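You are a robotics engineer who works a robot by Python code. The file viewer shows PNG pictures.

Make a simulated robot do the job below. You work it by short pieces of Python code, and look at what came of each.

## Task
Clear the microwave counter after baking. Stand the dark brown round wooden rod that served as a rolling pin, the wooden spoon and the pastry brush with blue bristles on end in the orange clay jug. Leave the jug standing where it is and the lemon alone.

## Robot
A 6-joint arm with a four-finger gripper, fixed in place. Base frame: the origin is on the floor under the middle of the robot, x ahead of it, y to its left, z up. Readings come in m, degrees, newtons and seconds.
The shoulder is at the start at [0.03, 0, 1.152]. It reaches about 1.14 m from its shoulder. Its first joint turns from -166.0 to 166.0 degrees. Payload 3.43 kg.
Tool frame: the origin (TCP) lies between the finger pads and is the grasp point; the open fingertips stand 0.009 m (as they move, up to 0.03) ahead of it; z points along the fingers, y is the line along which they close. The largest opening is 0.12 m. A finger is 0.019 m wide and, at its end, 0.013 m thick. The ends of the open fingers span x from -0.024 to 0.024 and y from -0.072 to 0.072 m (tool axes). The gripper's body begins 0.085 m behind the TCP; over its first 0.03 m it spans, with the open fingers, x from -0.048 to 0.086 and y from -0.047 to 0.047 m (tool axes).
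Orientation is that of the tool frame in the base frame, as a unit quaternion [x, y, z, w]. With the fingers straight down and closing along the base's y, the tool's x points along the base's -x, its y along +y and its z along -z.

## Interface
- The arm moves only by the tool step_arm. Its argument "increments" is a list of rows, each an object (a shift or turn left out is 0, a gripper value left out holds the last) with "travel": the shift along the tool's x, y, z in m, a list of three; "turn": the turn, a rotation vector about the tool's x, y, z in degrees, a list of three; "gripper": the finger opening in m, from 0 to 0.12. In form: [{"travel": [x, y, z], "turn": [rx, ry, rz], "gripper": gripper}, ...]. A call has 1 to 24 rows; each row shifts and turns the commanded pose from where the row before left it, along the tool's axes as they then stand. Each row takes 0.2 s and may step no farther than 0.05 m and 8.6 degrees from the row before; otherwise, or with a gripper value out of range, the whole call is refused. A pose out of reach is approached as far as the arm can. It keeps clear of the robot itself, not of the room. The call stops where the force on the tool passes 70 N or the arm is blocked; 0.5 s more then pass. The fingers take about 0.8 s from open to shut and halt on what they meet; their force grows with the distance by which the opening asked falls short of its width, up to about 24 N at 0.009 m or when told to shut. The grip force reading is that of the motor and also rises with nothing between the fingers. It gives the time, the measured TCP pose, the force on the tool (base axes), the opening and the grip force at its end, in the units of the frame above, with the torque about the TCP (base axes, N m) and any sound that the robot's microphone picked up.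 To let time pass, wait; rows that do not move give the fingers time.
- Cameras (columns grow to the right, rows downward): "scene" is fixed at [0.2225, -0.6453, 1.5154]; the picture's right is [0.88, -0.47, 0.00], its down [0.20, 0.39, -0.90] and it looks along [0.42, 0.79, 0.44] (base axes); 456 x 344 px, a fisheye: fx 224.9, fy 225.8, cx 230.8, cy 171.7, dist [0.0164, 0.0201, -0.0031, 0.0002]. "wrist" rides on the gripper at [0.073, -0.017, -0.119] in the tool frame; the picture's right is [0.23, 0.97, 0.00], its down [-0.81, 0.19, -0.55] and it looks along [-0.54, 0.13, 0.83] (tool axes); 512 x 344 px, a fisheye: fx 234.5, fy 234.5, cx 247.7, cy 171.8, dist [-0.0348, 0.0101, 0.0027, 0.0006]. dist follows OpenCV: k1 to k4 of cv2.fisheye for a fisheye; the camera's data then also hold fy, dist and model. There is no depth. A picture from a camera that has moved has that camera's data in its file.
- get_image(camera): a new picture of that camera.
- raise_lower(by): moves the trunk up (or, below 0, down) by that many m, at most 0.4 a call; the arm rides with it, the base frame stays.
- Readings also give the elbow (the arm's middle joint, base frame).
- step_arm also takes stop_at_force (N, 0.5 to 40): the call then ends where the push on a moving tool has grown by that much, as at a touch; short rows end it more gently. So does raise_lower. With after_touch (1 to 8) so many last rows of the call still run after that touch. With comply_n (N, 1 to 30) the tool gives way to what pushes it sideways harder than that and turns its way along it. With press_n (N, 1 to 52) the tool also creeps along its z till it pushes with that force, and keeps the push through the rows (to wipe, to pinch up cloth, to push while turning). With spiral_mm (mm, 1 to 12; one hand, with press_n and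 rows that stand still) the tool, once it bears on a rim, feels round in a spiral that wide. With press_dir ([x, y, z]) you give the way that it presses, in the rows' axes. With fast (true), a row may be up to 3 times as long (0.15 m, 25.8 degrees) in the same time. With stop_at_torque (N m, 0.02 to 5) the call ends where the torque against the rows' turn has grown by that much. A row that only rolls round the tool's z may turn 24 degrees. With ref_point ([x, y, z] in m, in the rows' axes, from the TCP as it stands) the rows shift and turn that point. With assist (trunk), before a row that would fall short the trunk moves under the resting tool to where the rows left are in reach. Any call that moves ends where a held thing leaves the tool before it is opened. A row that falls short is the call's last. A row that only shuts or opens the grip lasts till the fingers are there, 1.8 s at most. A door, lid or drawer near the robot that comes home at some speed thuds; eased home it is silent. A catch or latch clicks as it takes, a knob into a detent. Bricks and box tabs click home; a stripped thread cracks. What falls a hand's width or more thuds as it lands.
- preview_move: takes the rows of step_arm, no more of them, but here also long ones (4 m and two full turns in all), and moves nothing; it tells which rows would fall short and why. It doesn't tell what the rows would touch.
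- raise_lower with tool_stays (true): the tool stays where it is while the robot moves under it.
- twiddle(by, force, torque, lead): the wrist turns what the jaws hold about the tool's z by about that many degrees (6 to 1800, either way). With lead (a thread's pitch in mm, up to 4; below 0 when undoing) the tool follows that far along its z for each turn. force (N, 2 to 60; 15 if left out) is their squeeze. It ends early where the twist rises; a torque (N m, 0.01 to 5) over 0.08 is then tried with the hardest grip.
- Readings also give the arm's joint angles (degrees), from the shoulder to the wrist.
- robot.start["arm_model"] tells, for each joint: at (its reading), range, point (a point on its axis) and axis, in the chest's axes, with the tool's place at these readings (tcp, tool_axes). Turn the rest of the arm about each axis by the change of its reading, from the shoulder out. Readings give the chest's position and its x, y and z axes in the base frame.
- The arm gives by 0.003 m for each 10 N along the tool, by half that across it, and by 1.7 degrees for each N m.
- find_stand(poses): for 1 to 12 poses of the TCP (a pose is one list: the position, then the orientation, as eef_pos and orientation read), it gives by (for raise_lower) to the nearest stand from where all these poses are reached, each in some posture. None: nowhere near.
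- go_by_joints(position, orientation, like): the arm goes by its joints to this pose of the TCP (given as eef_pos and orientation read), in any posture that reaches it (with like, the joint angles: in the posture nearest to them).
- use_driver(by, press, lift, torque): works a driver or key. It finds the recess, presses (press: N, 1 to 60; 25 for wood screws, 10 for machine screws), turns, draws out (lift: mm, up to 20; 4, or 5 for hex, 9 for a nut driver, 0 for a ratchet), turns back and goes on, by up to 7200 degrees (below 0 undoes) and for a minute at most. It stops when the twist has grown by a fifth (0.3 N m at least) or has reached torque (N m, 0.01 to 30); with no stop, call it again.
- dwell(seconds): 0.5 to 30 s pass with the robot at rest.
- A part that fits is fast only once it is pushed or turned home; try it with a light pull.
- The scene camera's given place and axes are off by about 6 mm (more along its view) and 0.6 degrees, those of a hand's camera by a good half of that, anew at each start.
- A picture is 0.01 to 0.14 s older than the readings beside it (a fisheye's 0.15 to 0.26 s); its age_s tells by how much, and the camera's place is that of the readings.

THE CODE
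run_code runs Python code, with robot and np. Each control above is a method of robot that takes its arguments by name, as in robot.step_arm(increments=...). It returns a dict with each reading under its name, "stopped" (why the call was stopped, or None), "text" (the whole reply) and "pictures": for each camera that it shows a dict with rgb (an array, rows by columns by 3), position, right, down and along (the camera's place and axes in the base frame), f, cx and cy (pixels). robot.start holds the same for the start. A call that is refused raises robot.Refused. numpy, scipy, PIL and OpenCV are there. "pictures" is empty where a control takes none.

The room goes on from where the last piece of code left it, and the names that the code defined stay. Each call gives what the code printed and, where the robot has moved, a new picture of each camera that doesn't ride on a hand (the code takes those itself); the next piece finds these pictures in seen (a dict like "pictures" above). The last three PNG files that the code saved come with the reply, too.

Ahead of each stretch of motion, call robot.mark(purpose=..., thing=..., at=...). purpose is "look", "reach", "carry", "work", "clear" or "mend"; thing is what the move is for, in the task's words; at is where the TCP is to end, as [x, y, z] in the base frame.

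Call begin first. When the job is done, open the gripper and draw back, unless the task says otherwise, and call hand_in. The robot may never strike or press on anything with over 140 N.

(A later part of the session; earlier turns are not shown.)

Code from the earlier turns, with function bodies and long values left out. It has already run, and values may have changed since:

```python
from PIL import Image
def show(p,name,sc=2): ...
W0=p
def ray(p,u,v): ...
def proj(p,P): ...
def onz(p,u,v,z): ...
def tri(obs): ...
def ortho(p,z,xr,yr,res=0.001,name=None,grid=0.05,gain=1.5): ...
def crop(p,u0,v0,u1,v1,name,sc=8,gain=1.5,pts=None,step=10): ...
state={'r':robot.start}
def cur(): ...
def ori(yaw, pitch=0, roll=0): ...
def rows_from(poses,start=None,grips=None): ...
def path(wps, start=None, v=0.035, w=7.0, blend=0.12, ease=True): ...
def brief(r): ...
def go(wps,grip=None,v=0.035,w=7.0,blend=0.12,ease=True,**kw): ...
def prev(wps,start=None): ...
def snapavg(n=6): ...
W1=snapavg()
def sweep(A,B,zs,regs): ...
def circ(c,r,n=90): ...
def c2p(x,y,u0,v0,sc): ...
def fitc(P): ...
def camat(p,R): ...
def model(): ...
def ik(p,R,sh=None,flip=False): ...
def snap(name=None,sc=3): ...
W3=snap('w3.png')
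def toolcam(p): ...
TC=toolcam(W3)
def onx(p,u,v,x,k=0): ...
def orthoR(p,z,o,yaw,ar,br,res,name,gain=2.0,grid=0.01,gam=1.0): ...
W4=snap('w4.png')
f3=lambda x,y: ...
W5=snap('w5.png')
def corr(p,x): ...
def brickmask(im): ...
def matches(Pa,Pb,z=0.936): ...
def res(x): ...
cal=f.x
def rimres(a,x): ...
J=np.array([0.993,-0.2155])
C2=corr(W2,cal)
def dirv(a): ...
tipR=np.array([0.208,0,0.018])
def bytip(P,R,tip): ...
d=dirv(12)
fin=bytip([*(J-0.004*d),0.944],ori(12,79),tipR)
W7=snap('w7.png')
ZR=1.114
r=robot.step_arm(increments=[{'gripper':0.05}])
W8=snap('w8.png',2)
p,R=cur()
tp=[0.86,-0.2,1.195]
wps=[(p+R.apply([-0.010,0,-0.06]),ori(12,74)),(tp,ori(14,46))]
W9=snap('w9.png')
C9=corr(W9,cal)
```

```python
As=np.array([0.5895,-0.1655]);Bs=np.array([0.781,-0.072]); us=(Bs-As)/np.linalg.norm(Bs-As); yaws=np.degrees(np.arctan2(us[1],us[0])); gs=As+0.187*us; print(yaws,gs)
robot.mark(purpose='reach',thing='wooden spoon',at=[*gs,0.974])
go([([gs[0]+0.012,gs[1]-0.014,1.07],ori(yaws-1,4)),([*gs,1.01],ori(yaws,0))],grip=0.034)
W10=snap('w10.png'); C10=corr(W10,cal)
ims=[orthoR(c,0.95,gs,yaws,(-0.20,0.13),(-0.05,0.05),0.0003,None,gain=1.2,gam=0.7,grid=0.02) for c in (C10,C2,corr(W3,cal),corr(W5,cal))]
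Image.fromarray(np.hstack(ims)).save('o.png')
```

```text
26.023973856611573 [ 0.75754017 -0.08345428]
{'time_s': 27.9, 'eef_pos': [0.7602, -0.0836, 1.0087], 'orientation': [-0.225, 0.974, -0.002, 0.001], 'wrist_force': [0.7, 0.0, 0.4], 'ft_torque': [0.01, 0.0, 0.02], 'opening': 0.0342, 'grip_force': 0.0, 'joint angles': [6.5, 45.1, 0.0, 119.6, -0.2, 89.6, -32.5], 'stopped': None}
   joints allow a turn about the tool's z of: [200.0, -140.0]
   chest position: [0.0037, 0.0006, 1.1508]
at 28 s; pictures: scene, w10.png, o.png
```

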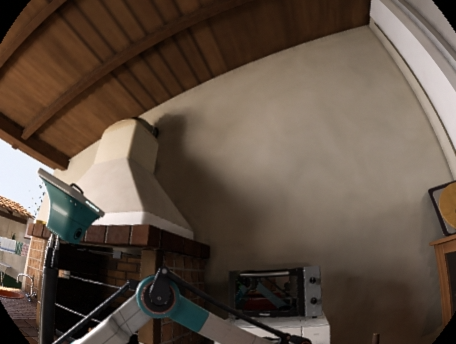

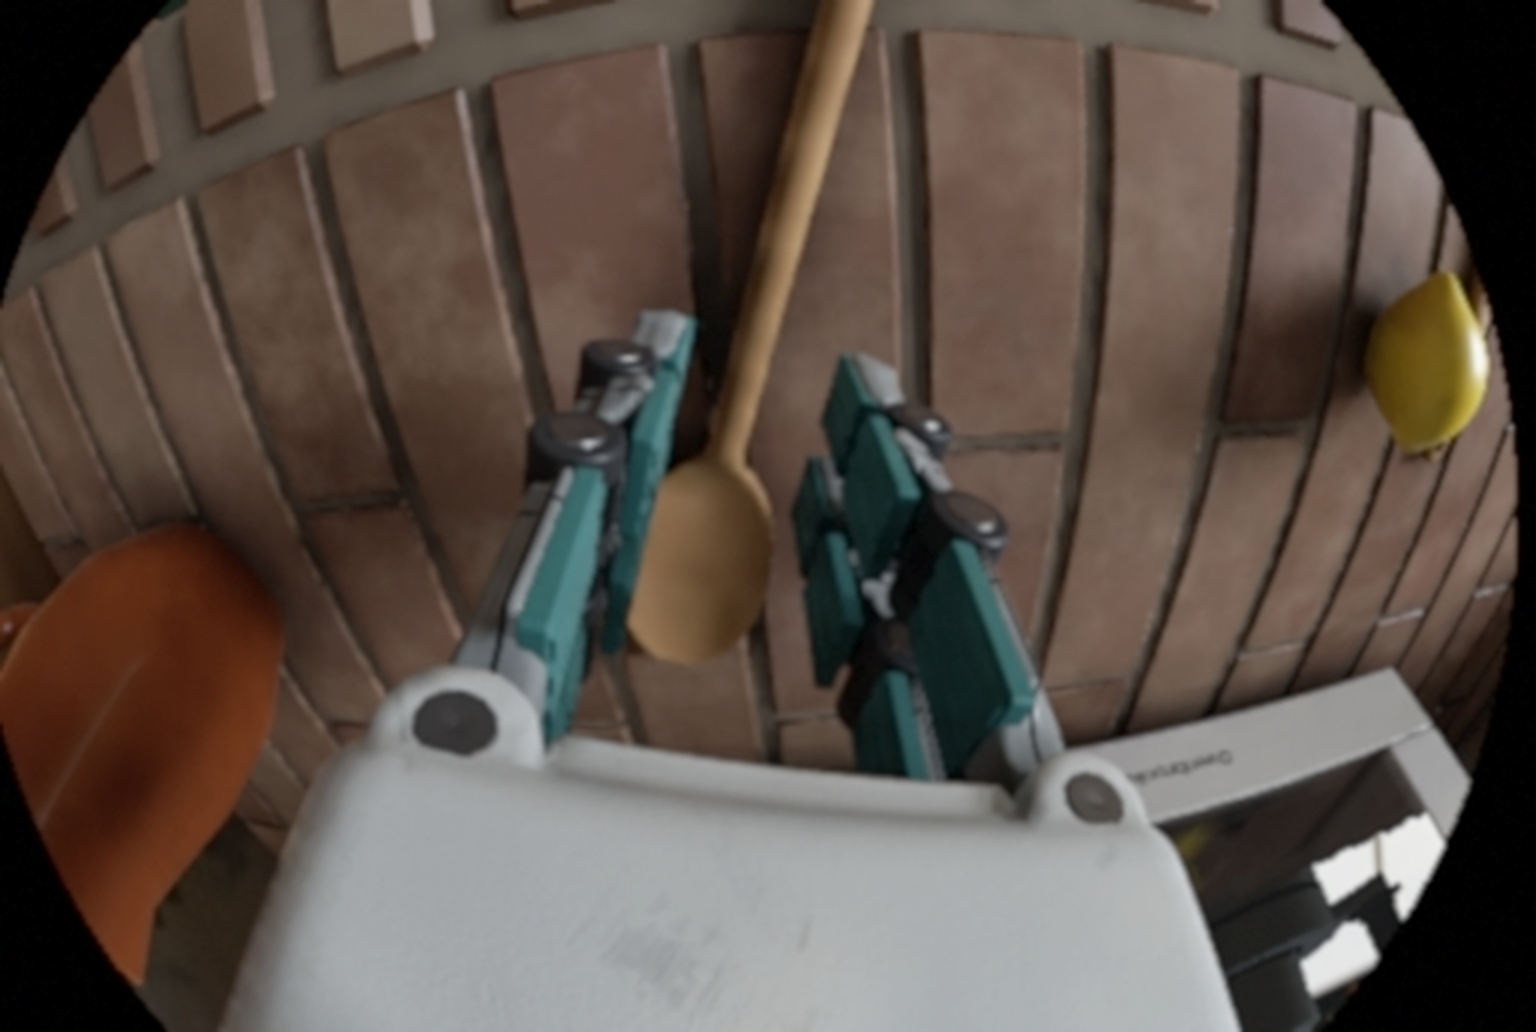

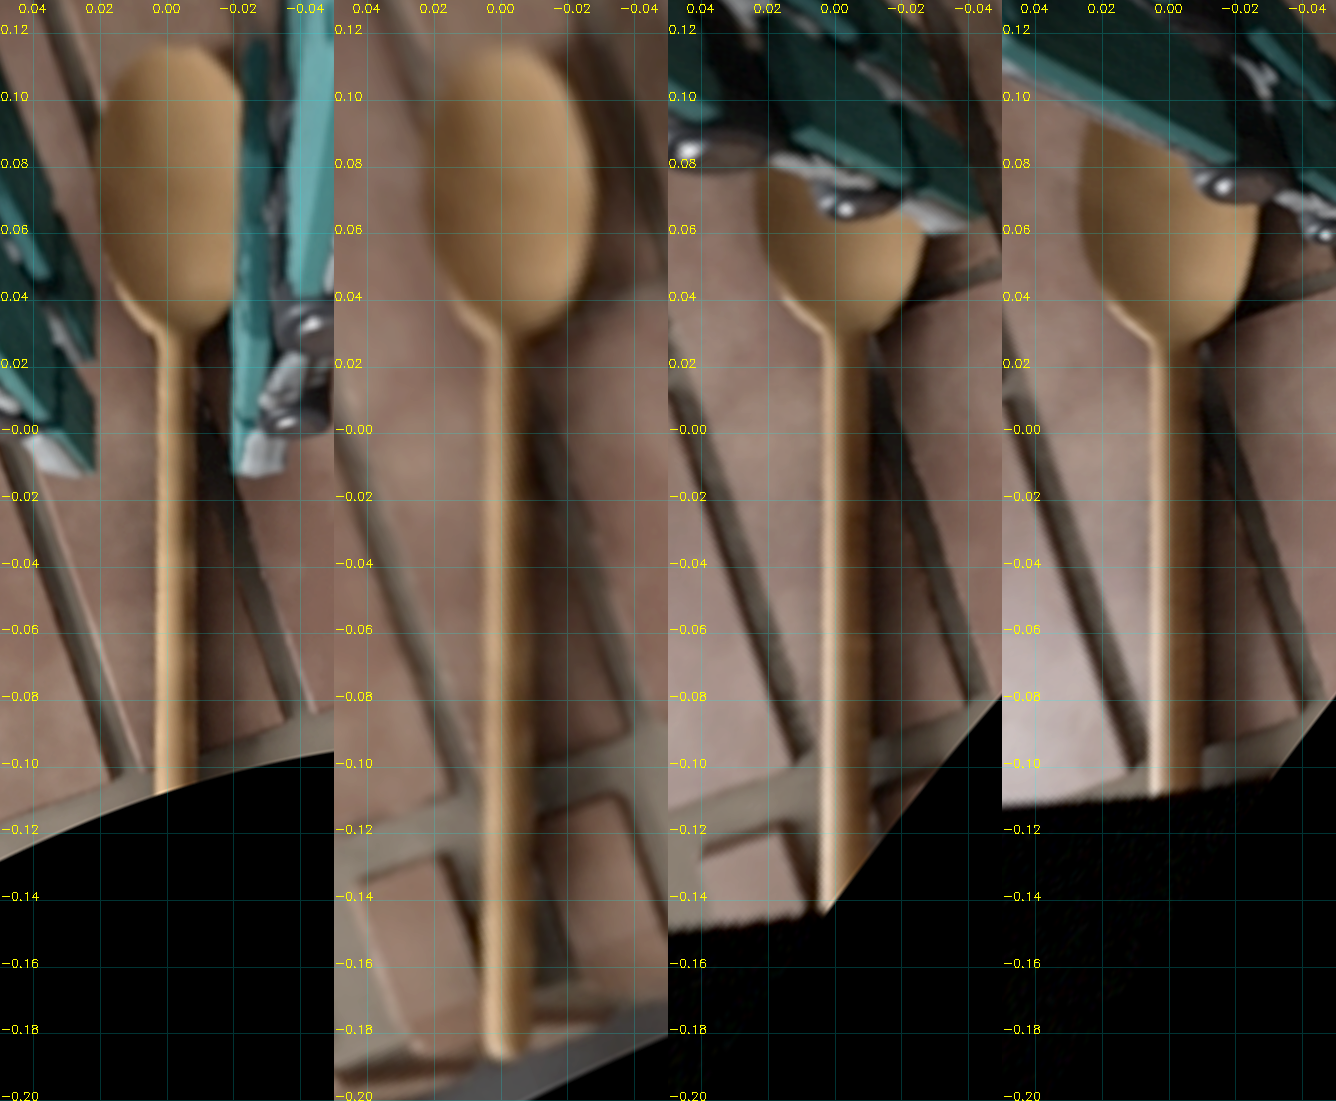

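```python
ns=np.array([-us[1],us[0]]); tp=[*(gs+0.001*us-0.0025*ns),0.9745]
robot.mark(purpose='reach',thing='wooden spoon',at=tp)
r=go([(tp,ori(yaws,0))],v=0.012,stop_at_force=4)
r=robot.step_arm(increments=[{'gripper':0.0}]); state['r']=r; brief(r)
W11=snap('w11.png'); pS,RS=cur()
```

```text
{'time_s': 29.8, 'eef_pos': [0.7594, -0.0868, 0.9761], 'orientation': [-0.225, 0.974, 0.0, -0.003], 'wrist_force': [0.3, -0.4, -0.5], 'ft_torque': [-0.02, 0.02, -0.01], 'opening': 0.0342, 'grip_force': 0.1, 'joint angles': [6.8, 47.8, 0.0, 123.1, 0.0, 90.1, -32.8], 'stopped': None}
   joints allow a turn about the tool's z of: [200.0, -140.0]
   chest position: [0.0038, 0.0006, 1.1508]
{'time_s': 30.5, 'eef_pos': [0.759, -0.0871, 0.9765], 'orientation': [-0.225, 0.974, 0.001, -0.003], 'wrist_force': [-0.1, 0.2, 0.4], 'ft_torque': [-0.02, 0.01, 0.05], 'opening': 0.0114, 'grip_force': 23.5, 'joint angles': [6.8, 47.7, 0.0, 123.1, 0.0, 90.1, -32.8], 'stopped': None}
   mean force: [-0.24, 0.27, 0.04]
   joints allow a turn about the tool's z of: [200.0, -140.0]
   chest position: [0.0037, 0.0006, 1.1508]
at 31 s; pictures: scene, w11.png
```

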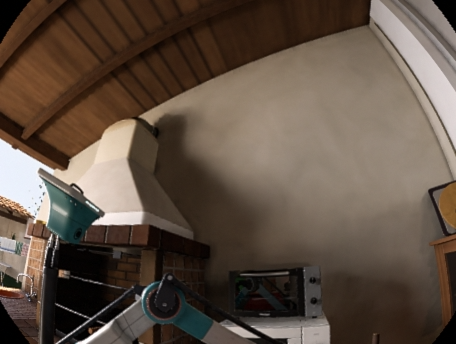

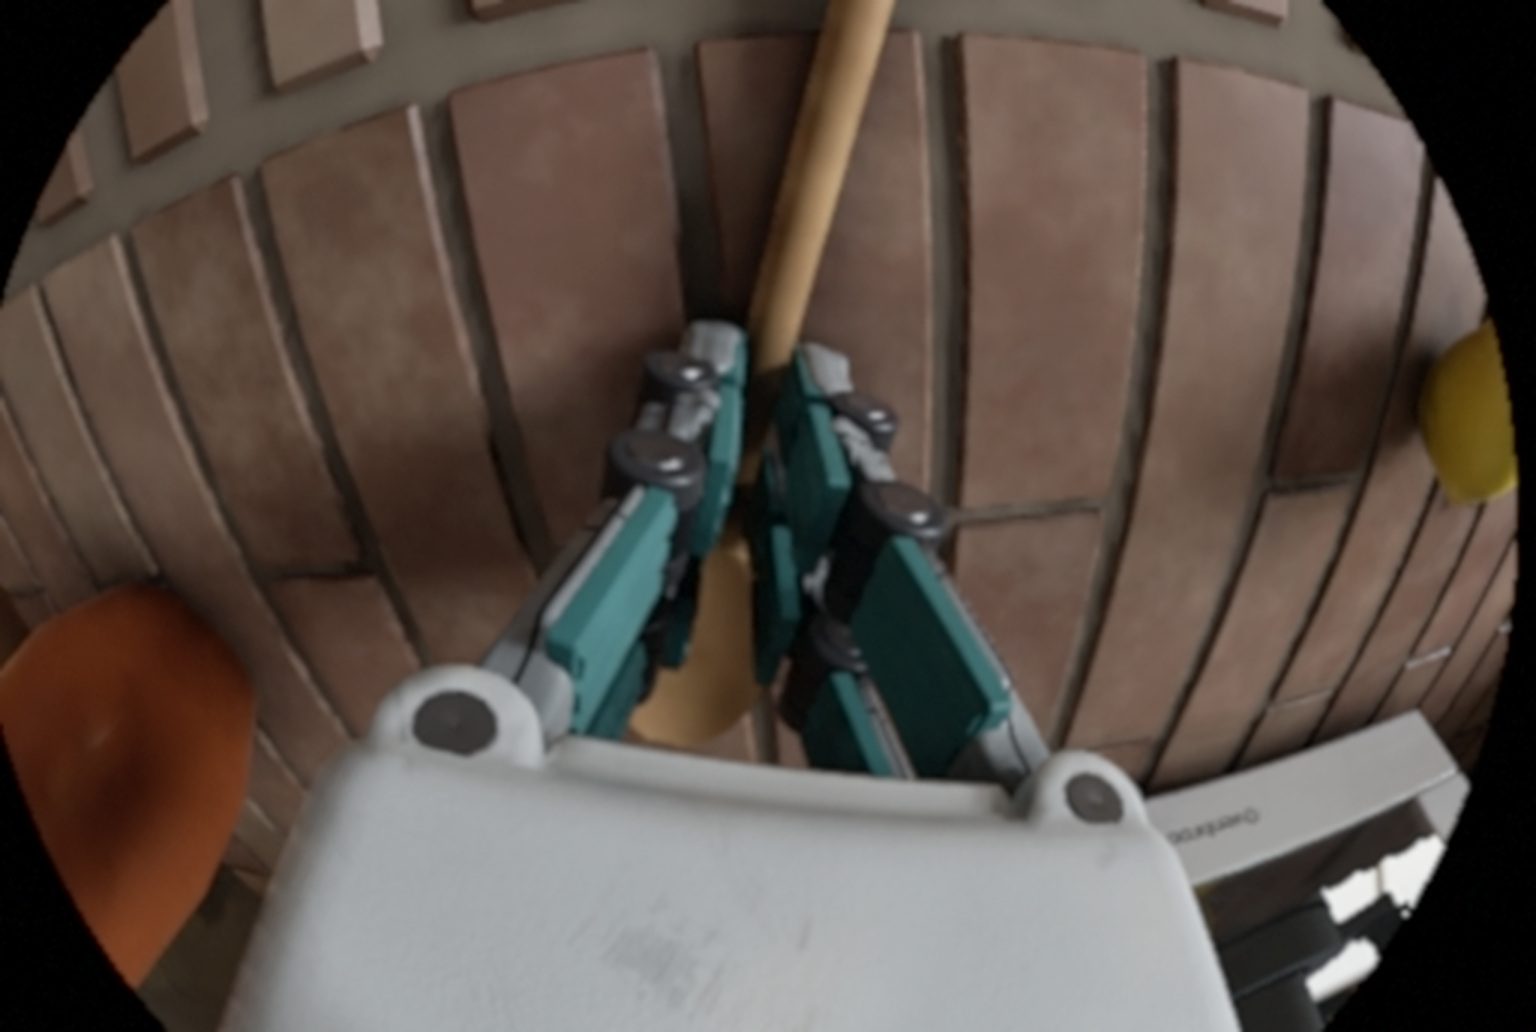

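```python
def jug(a,b,z): return np.array([*(J+a*dirv(12)+b*dirv(102)),z])
tipS=np.array([0.187,0,0.028]); topS=np.array([-0.114,0,0.024])
print(RS.inv().apply(np.array([*(As-0.001*ns),0.949])-pS))
p,R=cur()
wps=[([p[0],p[1]-0.004,1.04],ori(yaws,1)),([0.825,-0.145,1.24],ori(21,35)),([0.925,-0.19,1.345],ori(15,72)),bytip(jug(-0.004,0.021,1.148),ori(12,86),tipS)]
finS=bytip(jug(-0.014,0.023,0.961),ori(12,82),tipS)
ps=path(wps,v=0.03,w=6.0)
for q,Q in ps[::2]+[ps[-1]]: print(np.round(q,3),np.round(q+Q.apply(tipS),3),np.round(q+Q.apply(topS),3),ik(q,Q))
t=robot.preview_move(increments=rows_from(ps))['text']; print(len(ps),t)
if 'every row' in t:
    robot.mark(purpose='carry',thing='wooden spoon',at=[float(a) for a in finS[0]])
    r=go(wps,v=0.03,w=6.0)
    W12=snap('w12.png')
    S=robot.get_image(camera='scene')['pictures']['scene']
    p,R=cur(); line=np.linspace(p+R.apply(tipS),p+R.apply(topS),12)
    crop(S,320,260,420,344,'c1.png',sc=10,gain=1.3,pts=proj(S,line))
    e=np.vstack([np.linspace(tipS,topS,30)+[0,s,0] for s in(-0.006,0.006)])
    crop(W12,150,0,380,270,'c2.png',sc=4,gain=1.5,pts=proj(corr(TC,cal),e))
```

```text
[0.18656154 0.00279493 0.0285168 ]
[ 0.759 -0.088  0.991] [ 0.591 -0.17   0.963] [ 0.861 -0.038  0.967] [  7.  45. 110.   0.  61. -33. 737.]
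[ 0.764 -0.095  1.05 ] [ 0.597 -0.175  1.011] [ 0.868 -0.045  1.033] [  8.  41. 110.   2.  63. -35. 739.]
[ 0.781 -0.109  1.106] [ 0.62  -0.182  1.039] [ 0.887 -0.061  1.106] [ 10.  37. 110.   8.  60. -38. 738.]
[ 0.799 -0.124  1.161] [ 0.648 -0.188  1.066] [ 0.905 -0.079  1.18 ] [ 13.  34. 110.  15.  56. -42. 740.]
[ 0.817 -0.139  1.216] [ 0.682 -0.193  1.095] [ 0.92  -0.098  1.254] [ 15.  31. 112.  23.  53. -47. 745.]
[ 0.843 -0.153  1.259] [ 0.73  -0.195  1.113] [ 0.938 -0.118  1.317] [ 18.  31. 112.  33.  48. -53. 749.]
[ 0.875 -0.168  1.293] [ 0.791 -0.196  1.126] [ 0.958 -0.14   1.37 ] [ 19.  31. 113.  47.  41. -63. 751.]
[ 0.907 -0.182  1.326] [ 0.857 -0.197  1.144] [ 0.974 -0.162  1.42 ] [ 20.  33. 114.  65.  36. -77. 758.]
[ 0.942 -0.193  1.341] [ 0.928 -0.197  1.153] [ 0.989 -0.181  1.447] [ 20.  37. 116.  88.  33. -97. 764.]
[ 0.97  -0.199  1.336] [ 0.985 -0.196  1.148] [ 1.001 -0.192  1.449] [  20.   41.  118.  109.   34. -115.  771.]
[ 0.97  -0.199  1.336] [ 0.985 -0.196  1.148] [ 1.001 -0.192  1.449] [  20.   41.  118.  109.   34. -115.  771.]
19 every row is in reach
{'time_s': 32.3, 'eef_pos': [0.7959, -0.1223, 1.1604], 'orientation': [-0.196, 0.963, 0.035, 0.184], 'wrist_force': [-0.4, -1.5, 0.2], 'ft_torque': [0.01, -0.02, 0.04], 'opening': 0.0, 'grip_force': 18.7, 'joint angles': [13.1, 33.5, 0.0, 106.5, 13.1, 72.5, -38.3], 'stopped': 'stopped in row 8: the held thing left the tool; the commanded pose is now the measured one'}
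   joints allow a turn about the tool's z of: [210.0, -130.0]
   chest position: [0.0045, -0.0011, 1.1511]
   stopped in row 8: the held thing left the tool; the commanded pose is now the measured one
at 32 s; pictures: scene, w12.png, c1.png, c2.png
```

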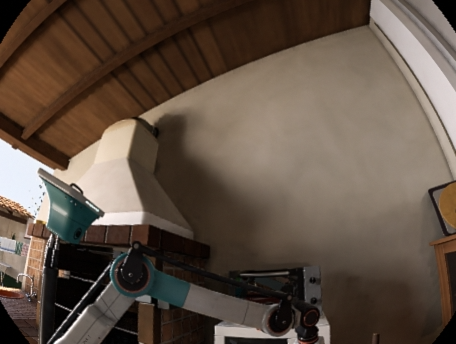

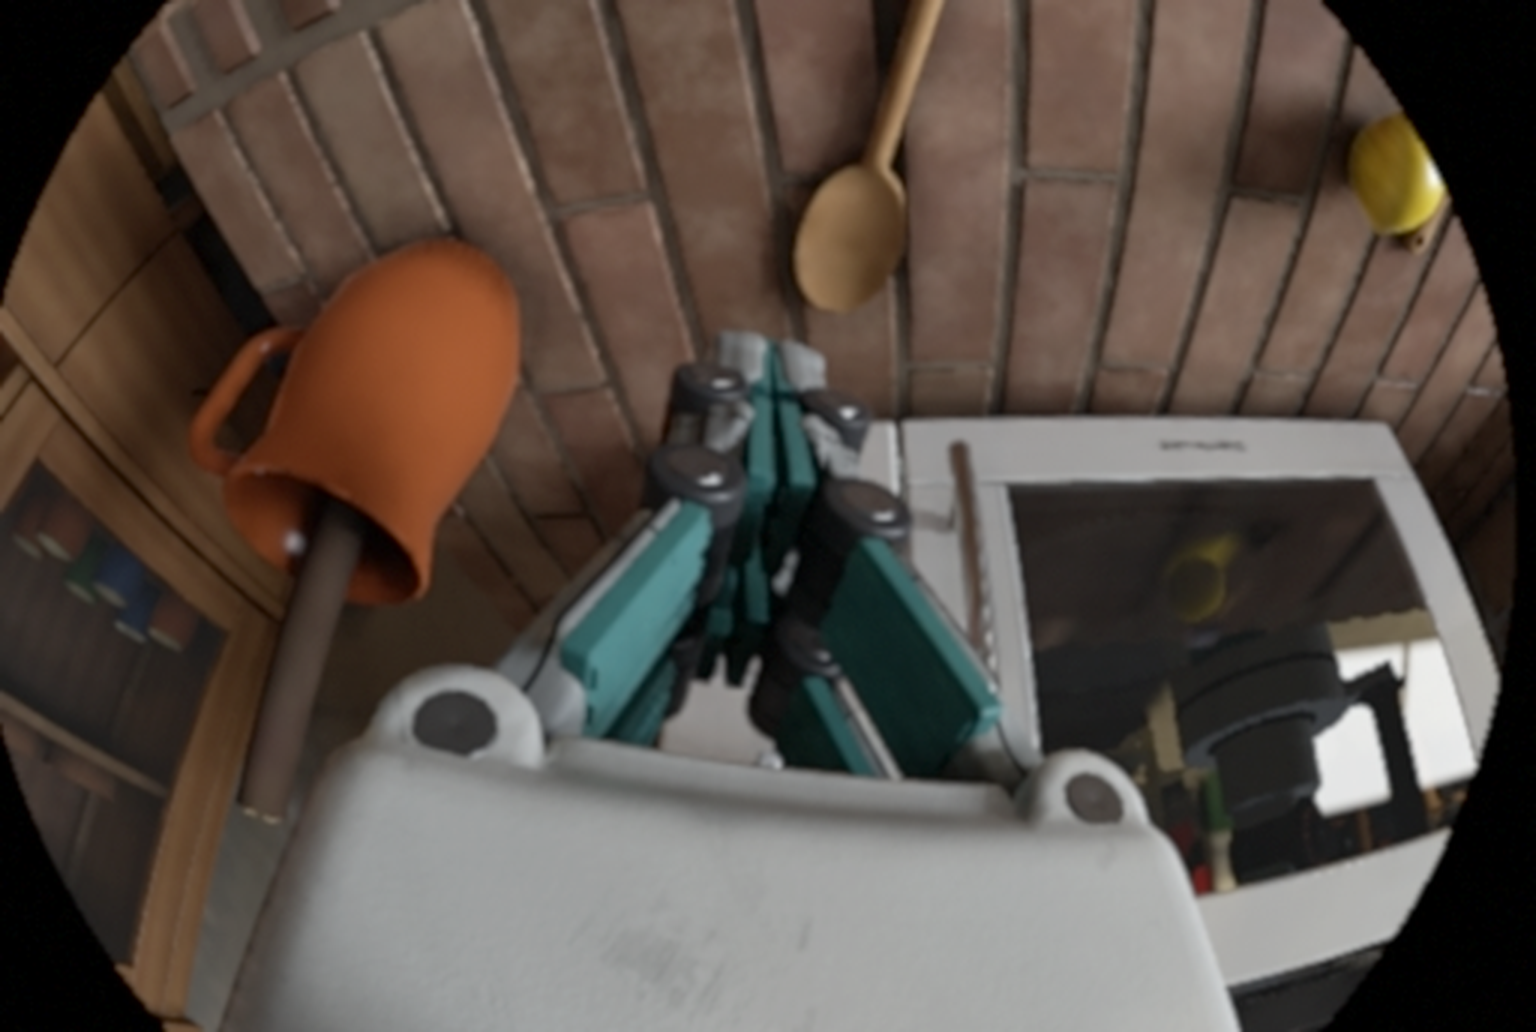

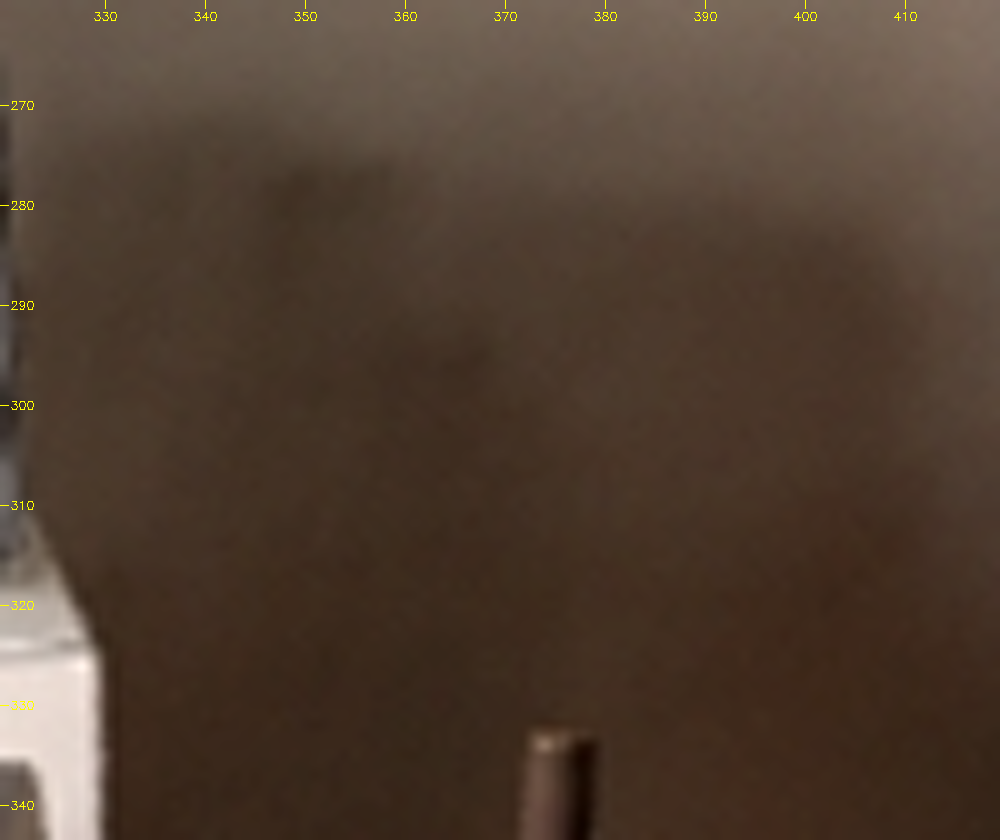

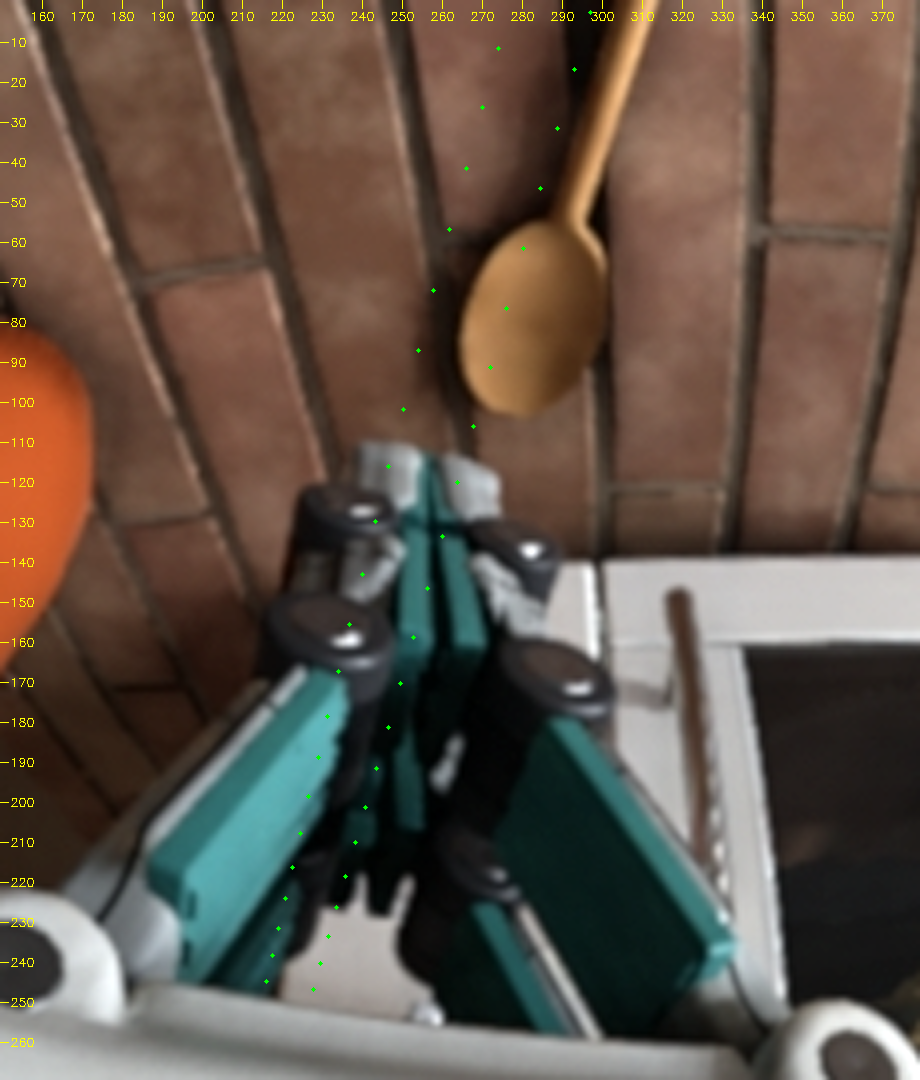

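```python
TCc=corr(TC,cal)
for nm,uv in dict(L120=(485,315),R120=(1034,436),L48=(668,315),R48=(874,362),L34=(696,320),R34=(843,356),L28=(708,323),L11=(747,333),R11=(797,347),C0=(772,342)).items():
    print(nm,np.round(onx(TCc,*f3(*uv),0.024),4))
C12=corr(W12,cal); C11=corr(W11,cal)
ims=[orthoR(c,0.95,gs,yaws,(-0.12,0.13),(-0.05,0.05),0.0003,None,gain=1.2,gam=0.7,grid=0.02) for c in (C10,C11,C12)]
Image.fromarray(np.hstack(ims)).save('o.png')
crop(W11,215,85,305,190,'c1.png',sc=10,gain=2)
crop(W10,205,85,305,190,'c2.png',sc=10,gain=2)
sweep(C10,C11,np.arange(0.934,0.952,0.002),[((0.66,0.72),(-0.06,0.02)),((0.78,0.86),(-0.22,-0.15))])
sweep(C11,corr(W5,cal),np.arange(0.936,0.950,0.001),[((0.72,0.77),(-0.01,0.04))])
print('rod top',tri([(C12,*f3(260,812)),(corr(W8,cal),229,222),(S,375.3,333.5)]))
```

```text
L120 [ 0.024  -0.0603  0.0092]
R120 [0.024  0.0609 0.0096]
L48 [ 0.024  -0.0237  0.0302]
R48 [0.024  0.0253 0.0302]
L34 [ 0.024  -0.0173  0.0307]
R34 [0.024  0.0174 0.0288]
L28 [ 0.024  -0.0145  0.0303]
L11 [ 0.024  -0.0054  0.0292]
R11 [0.024  0.0062 0.0273]
C0 [0.024  0.0004 0.0267]
0.934 [0.68 0.93]
0.936 [0.73 0.92]
0.938 [0.77 0.9 ]
0.94 [0.82 0.87]
0.942 [0.86 0.82]
0.944 [0.9  0.77]
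0.946 [0.93 0.7 ]
0.948 [0.95 0.63]
0.95 [0.97 0.55]
0.936 [-0.05]
0.937 [0.]
0.938 [0.08]
0.939 [0.16]
0.94 [0.25]
0.941 [0.34]
0.942 [0.43]
0.943 [0.5]
0.944 [0.53]
0.945 [0.52]
0.946 [0.46]
0.947 [0.36]
0.948 [0.22]
0.949 [0.07]
rod top (array([ 1.056495  , -0.20230748,  1.23861649]), [array([2.9, 1.7]), array([-1.5,  2.5]), array([0.9, 0.7])])
at 32 s; pictures: o.png, c1.png, c2.png
```

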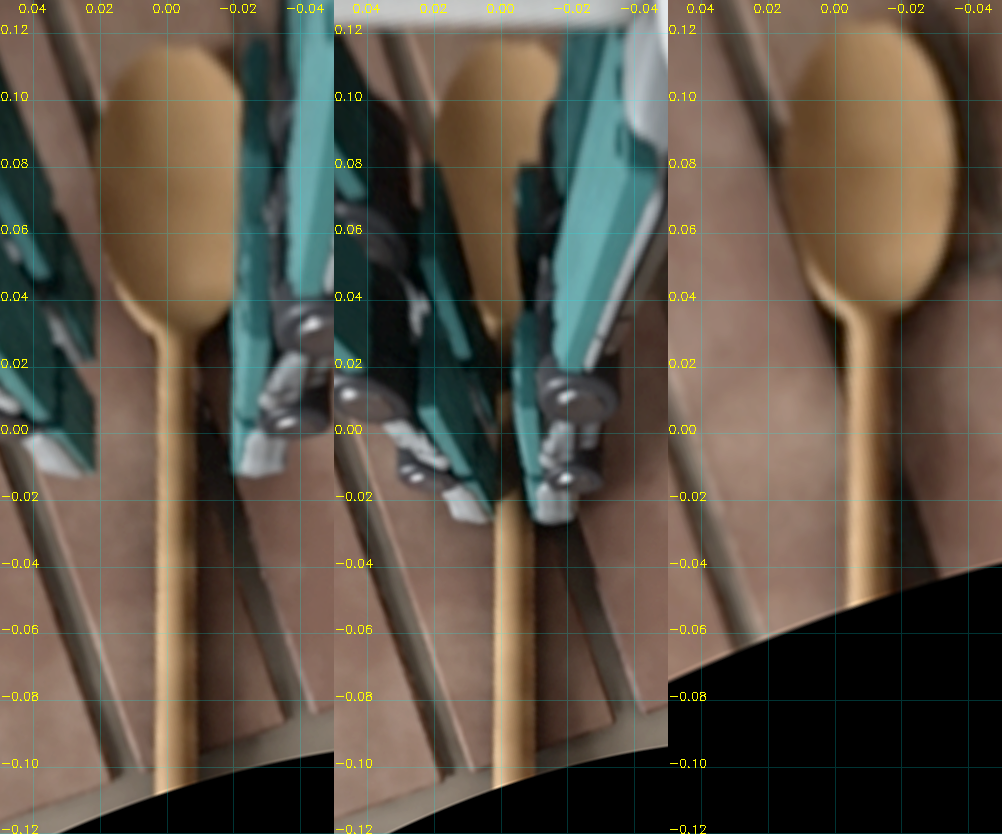

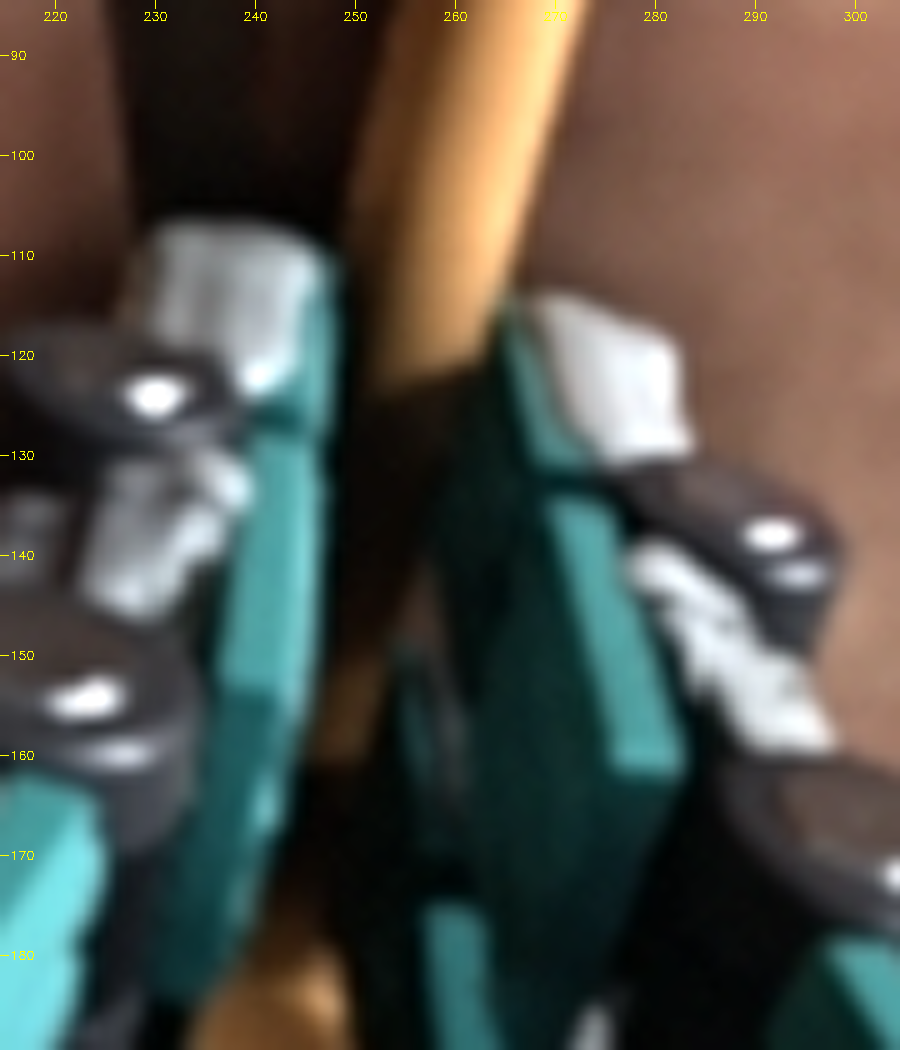

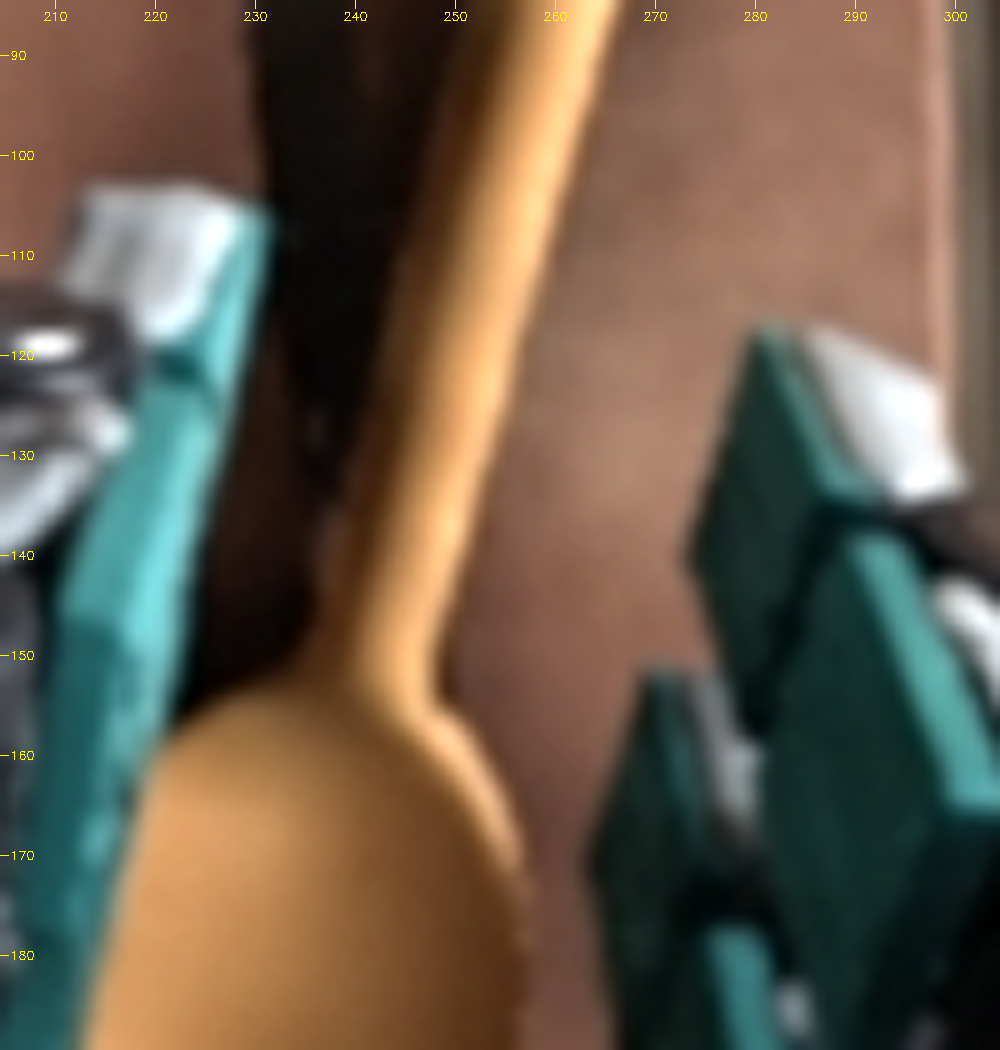

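```python
gs2=gs+0.005*us-0.0105*ns
robot.mark(purpose='mend',thing='wooden spoon',at=[*gs2,0.972])
go([([gs2[0]+0.004,gs2[1]-0.003,1.05],ori(yaws,2)),([*gs2,0.998],ori(yaws,0))],grip=0.027)
W13=snap('w13.png',2); C13=corr(W13,cal)
ims=[orthoR(c,0.949,gs2,yaws,(-0.12,0.13),(-0.05,0.05),0.0003,None,gain=1.2,gam=0.7,grid=0.02) for c in (C12,C13)]
Image.fromarray(np.hstack(ims)).save('o.png')
p,R=cur(); print((p[:2]-gs2)@us,(p[:2]-gs2)@ns)
```

```text
{'time_s': 33.9, 'eef_pos': [0.7676, -0.0905, 0.997], 'orientation': [-0.228, 0.974, 0.0, 0.0], 'wrist_force': [-0.2, 0.6, 0.6], 'ft_torque': [-0.02, -0.03, 0.0], 'opening': 0.0271, 'grip_force': 0.0, 'joint angles': [7.1, 47.2, 0.0, 119.8, 0.0, 89.7, -33.4], 'stopped': None}
   joints allow a turn about the tool's z of: [200.0, -130.0]
   chest position: [0.0052, 0.0002, 1.1512]
0.0009485765587833186 -0.00024508277954474384
at 34 s; pictures: scene, w13.png, o.png
```

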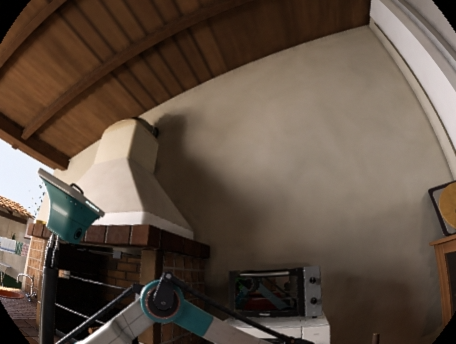

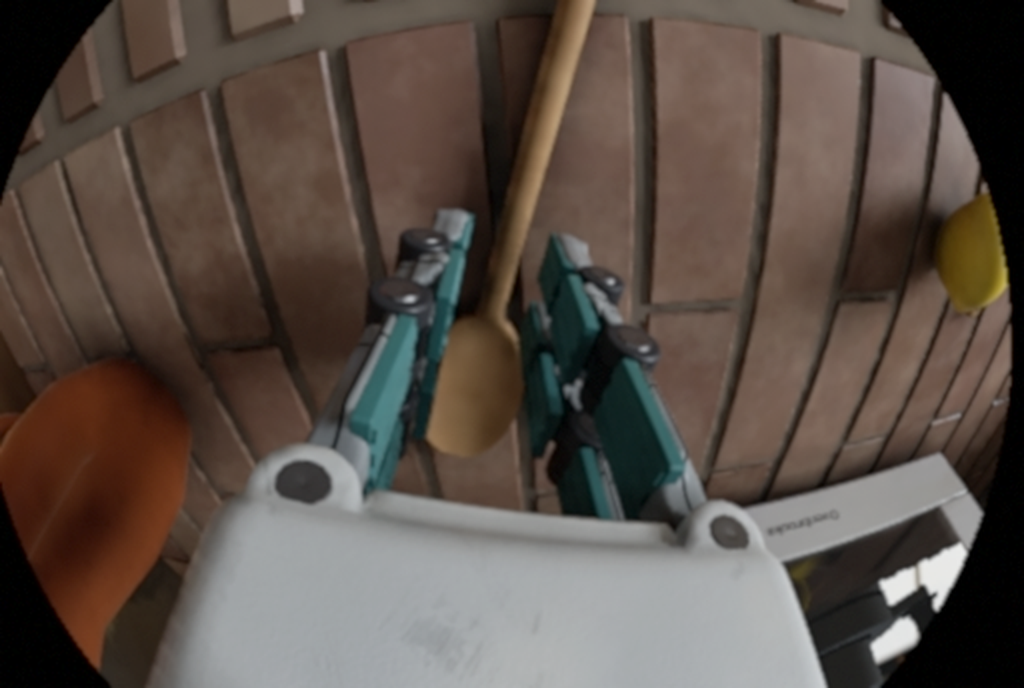

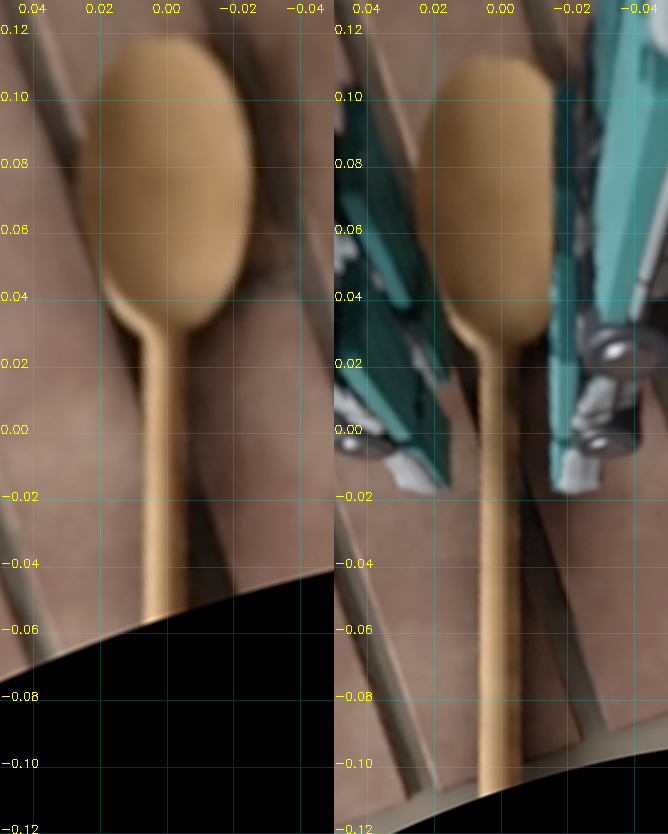

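```python
tp=[*(gs2-0.003*us),0.968]
robot.mark(purpose='mend',thing='wooden spoon',at=[tp[0],tp[1],0.972])
Q=ori(yaws,0)
ps=[([tp[0],tp[1],z],Q) for z in (0.987,0.980,0.978,0.976,0.9745,0.973,0.9715,0.970,0.9685,0.967)]
r=robot.step_arm(increments=rows_from(ps,grips=[0.022]*len(ps)),stop_at_force=3); state['r']=r; brief(r)
W14=snap('w14.png',2)
crop(W14,205,85,305,190,'c2.png',sc=10,gain=2)
```

```text
{'time_s': 36.1, 'eef_pos': [0.7625, -0.0936, 0.9748], 'orientation': [-0.223, 0.975, 0.0, 0.0], 'wrist_force': [0.0, 0.7, 1.4], 'ft_torque': [0.0, -0.03, -0.01], 'opening': 0.0222, 'grip_force': 0.0, 'joint angles': [7.3, 48.4, 0.0, 122.6, 0.0, 89.8, -33.1], 'stopped': "stopped in row 7: the force on the tool changed by as much as was asked; the commanded pose now lies on the row's line, as far along as the tool got"}
   joints allow a turn about the tool's z of: [200.0, -140.0]
   chest position: [0.005, 0.0003, 1.1512]
   stopped in row 7: the force on the tool changed by as much as was asked; the commanded pose now lies on the row's line, as far along as the tool got
at 36 s; pictures: scene, w14.png, c2.png
```

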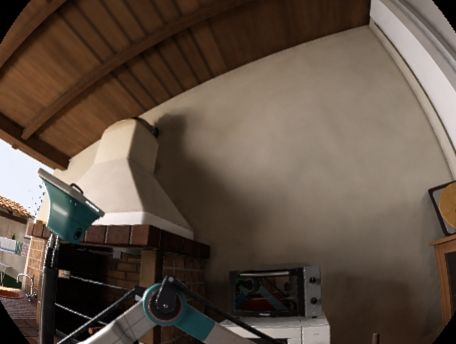

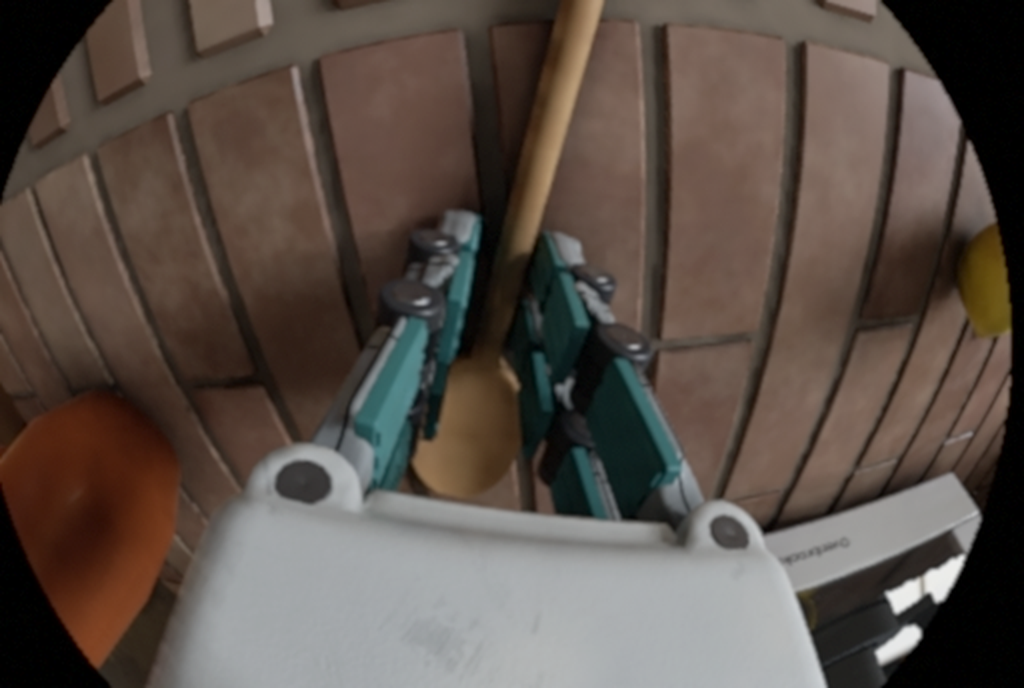

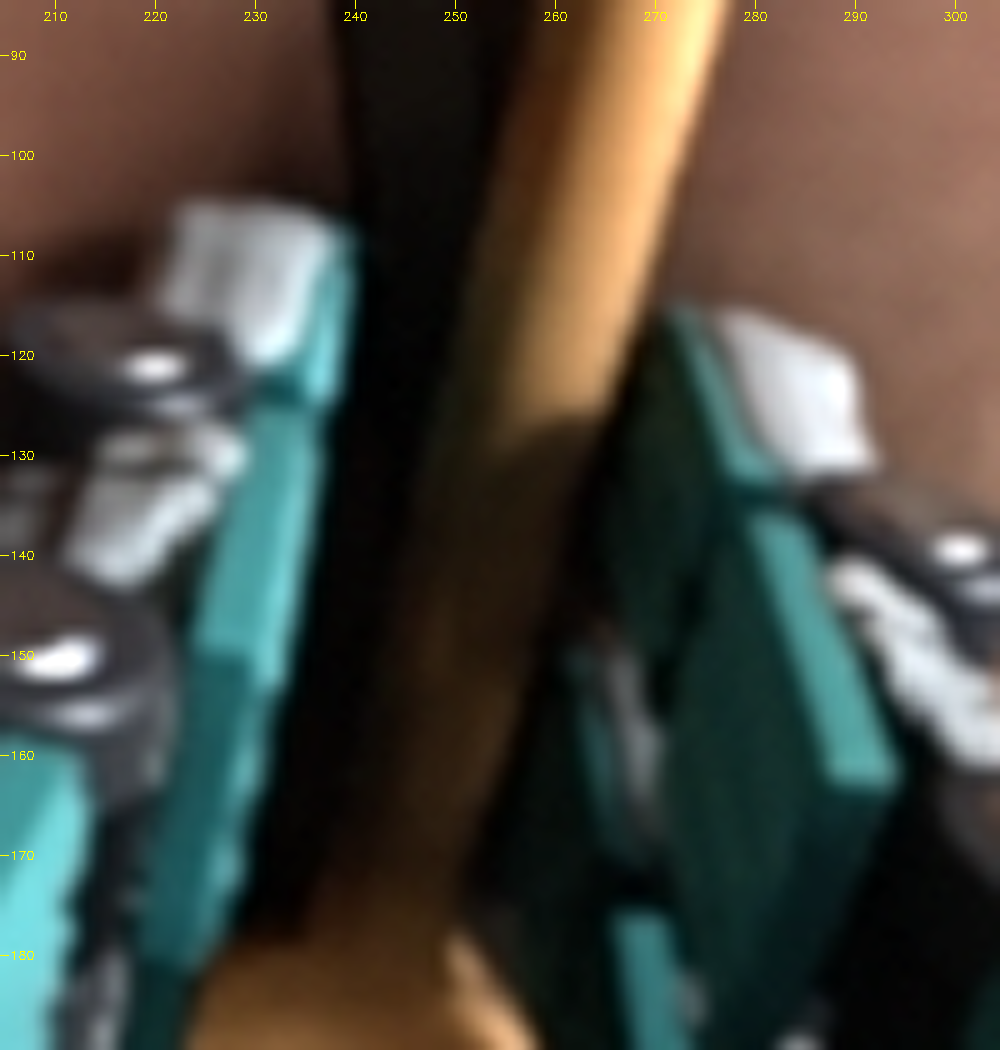

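```python
p,R=cur()
robot.mark(purpose='mend',thing='wooden spoon',at=[p[0],p[1],0.973])
r=robot.step_arm(increments=[{'travel':[0,0.0007,0.001],'gripper':0.005},{'travel':[0,0,0.0012],'gripper':0.005},{'gripper':0.005}]); state['r']=r; brief(r)
W15=snap('w15.png',2); pS,RS=cur()
crop(W15,205,85,305,190,'c2.png',sc=10,gain=2)
```

```text
{'time_s': 36.8, 'eef_pos': [0.7632, -0.0916, 0.9733], 'orientation': [-0.223, 0.975, 0.0, -0.001], 'wrist_force': [-0.3, -0.6, 2.5], 'ft_torque': [-0.03, 0.04, 0.0], 'opening': 0.0114, 'grip_force': 14.1, 'joint angles': [7.2, 48.5, 0.0, 122.7, 0.0, 89.8, -33.0], 'stopped': None}
   joints allow a turn about the tool's z of: [200.0, -140.0]
   chest position: [0.0049, 0.0002, 1.1512]
at 37 s; pictures: scene, w15.png, c2.png
```

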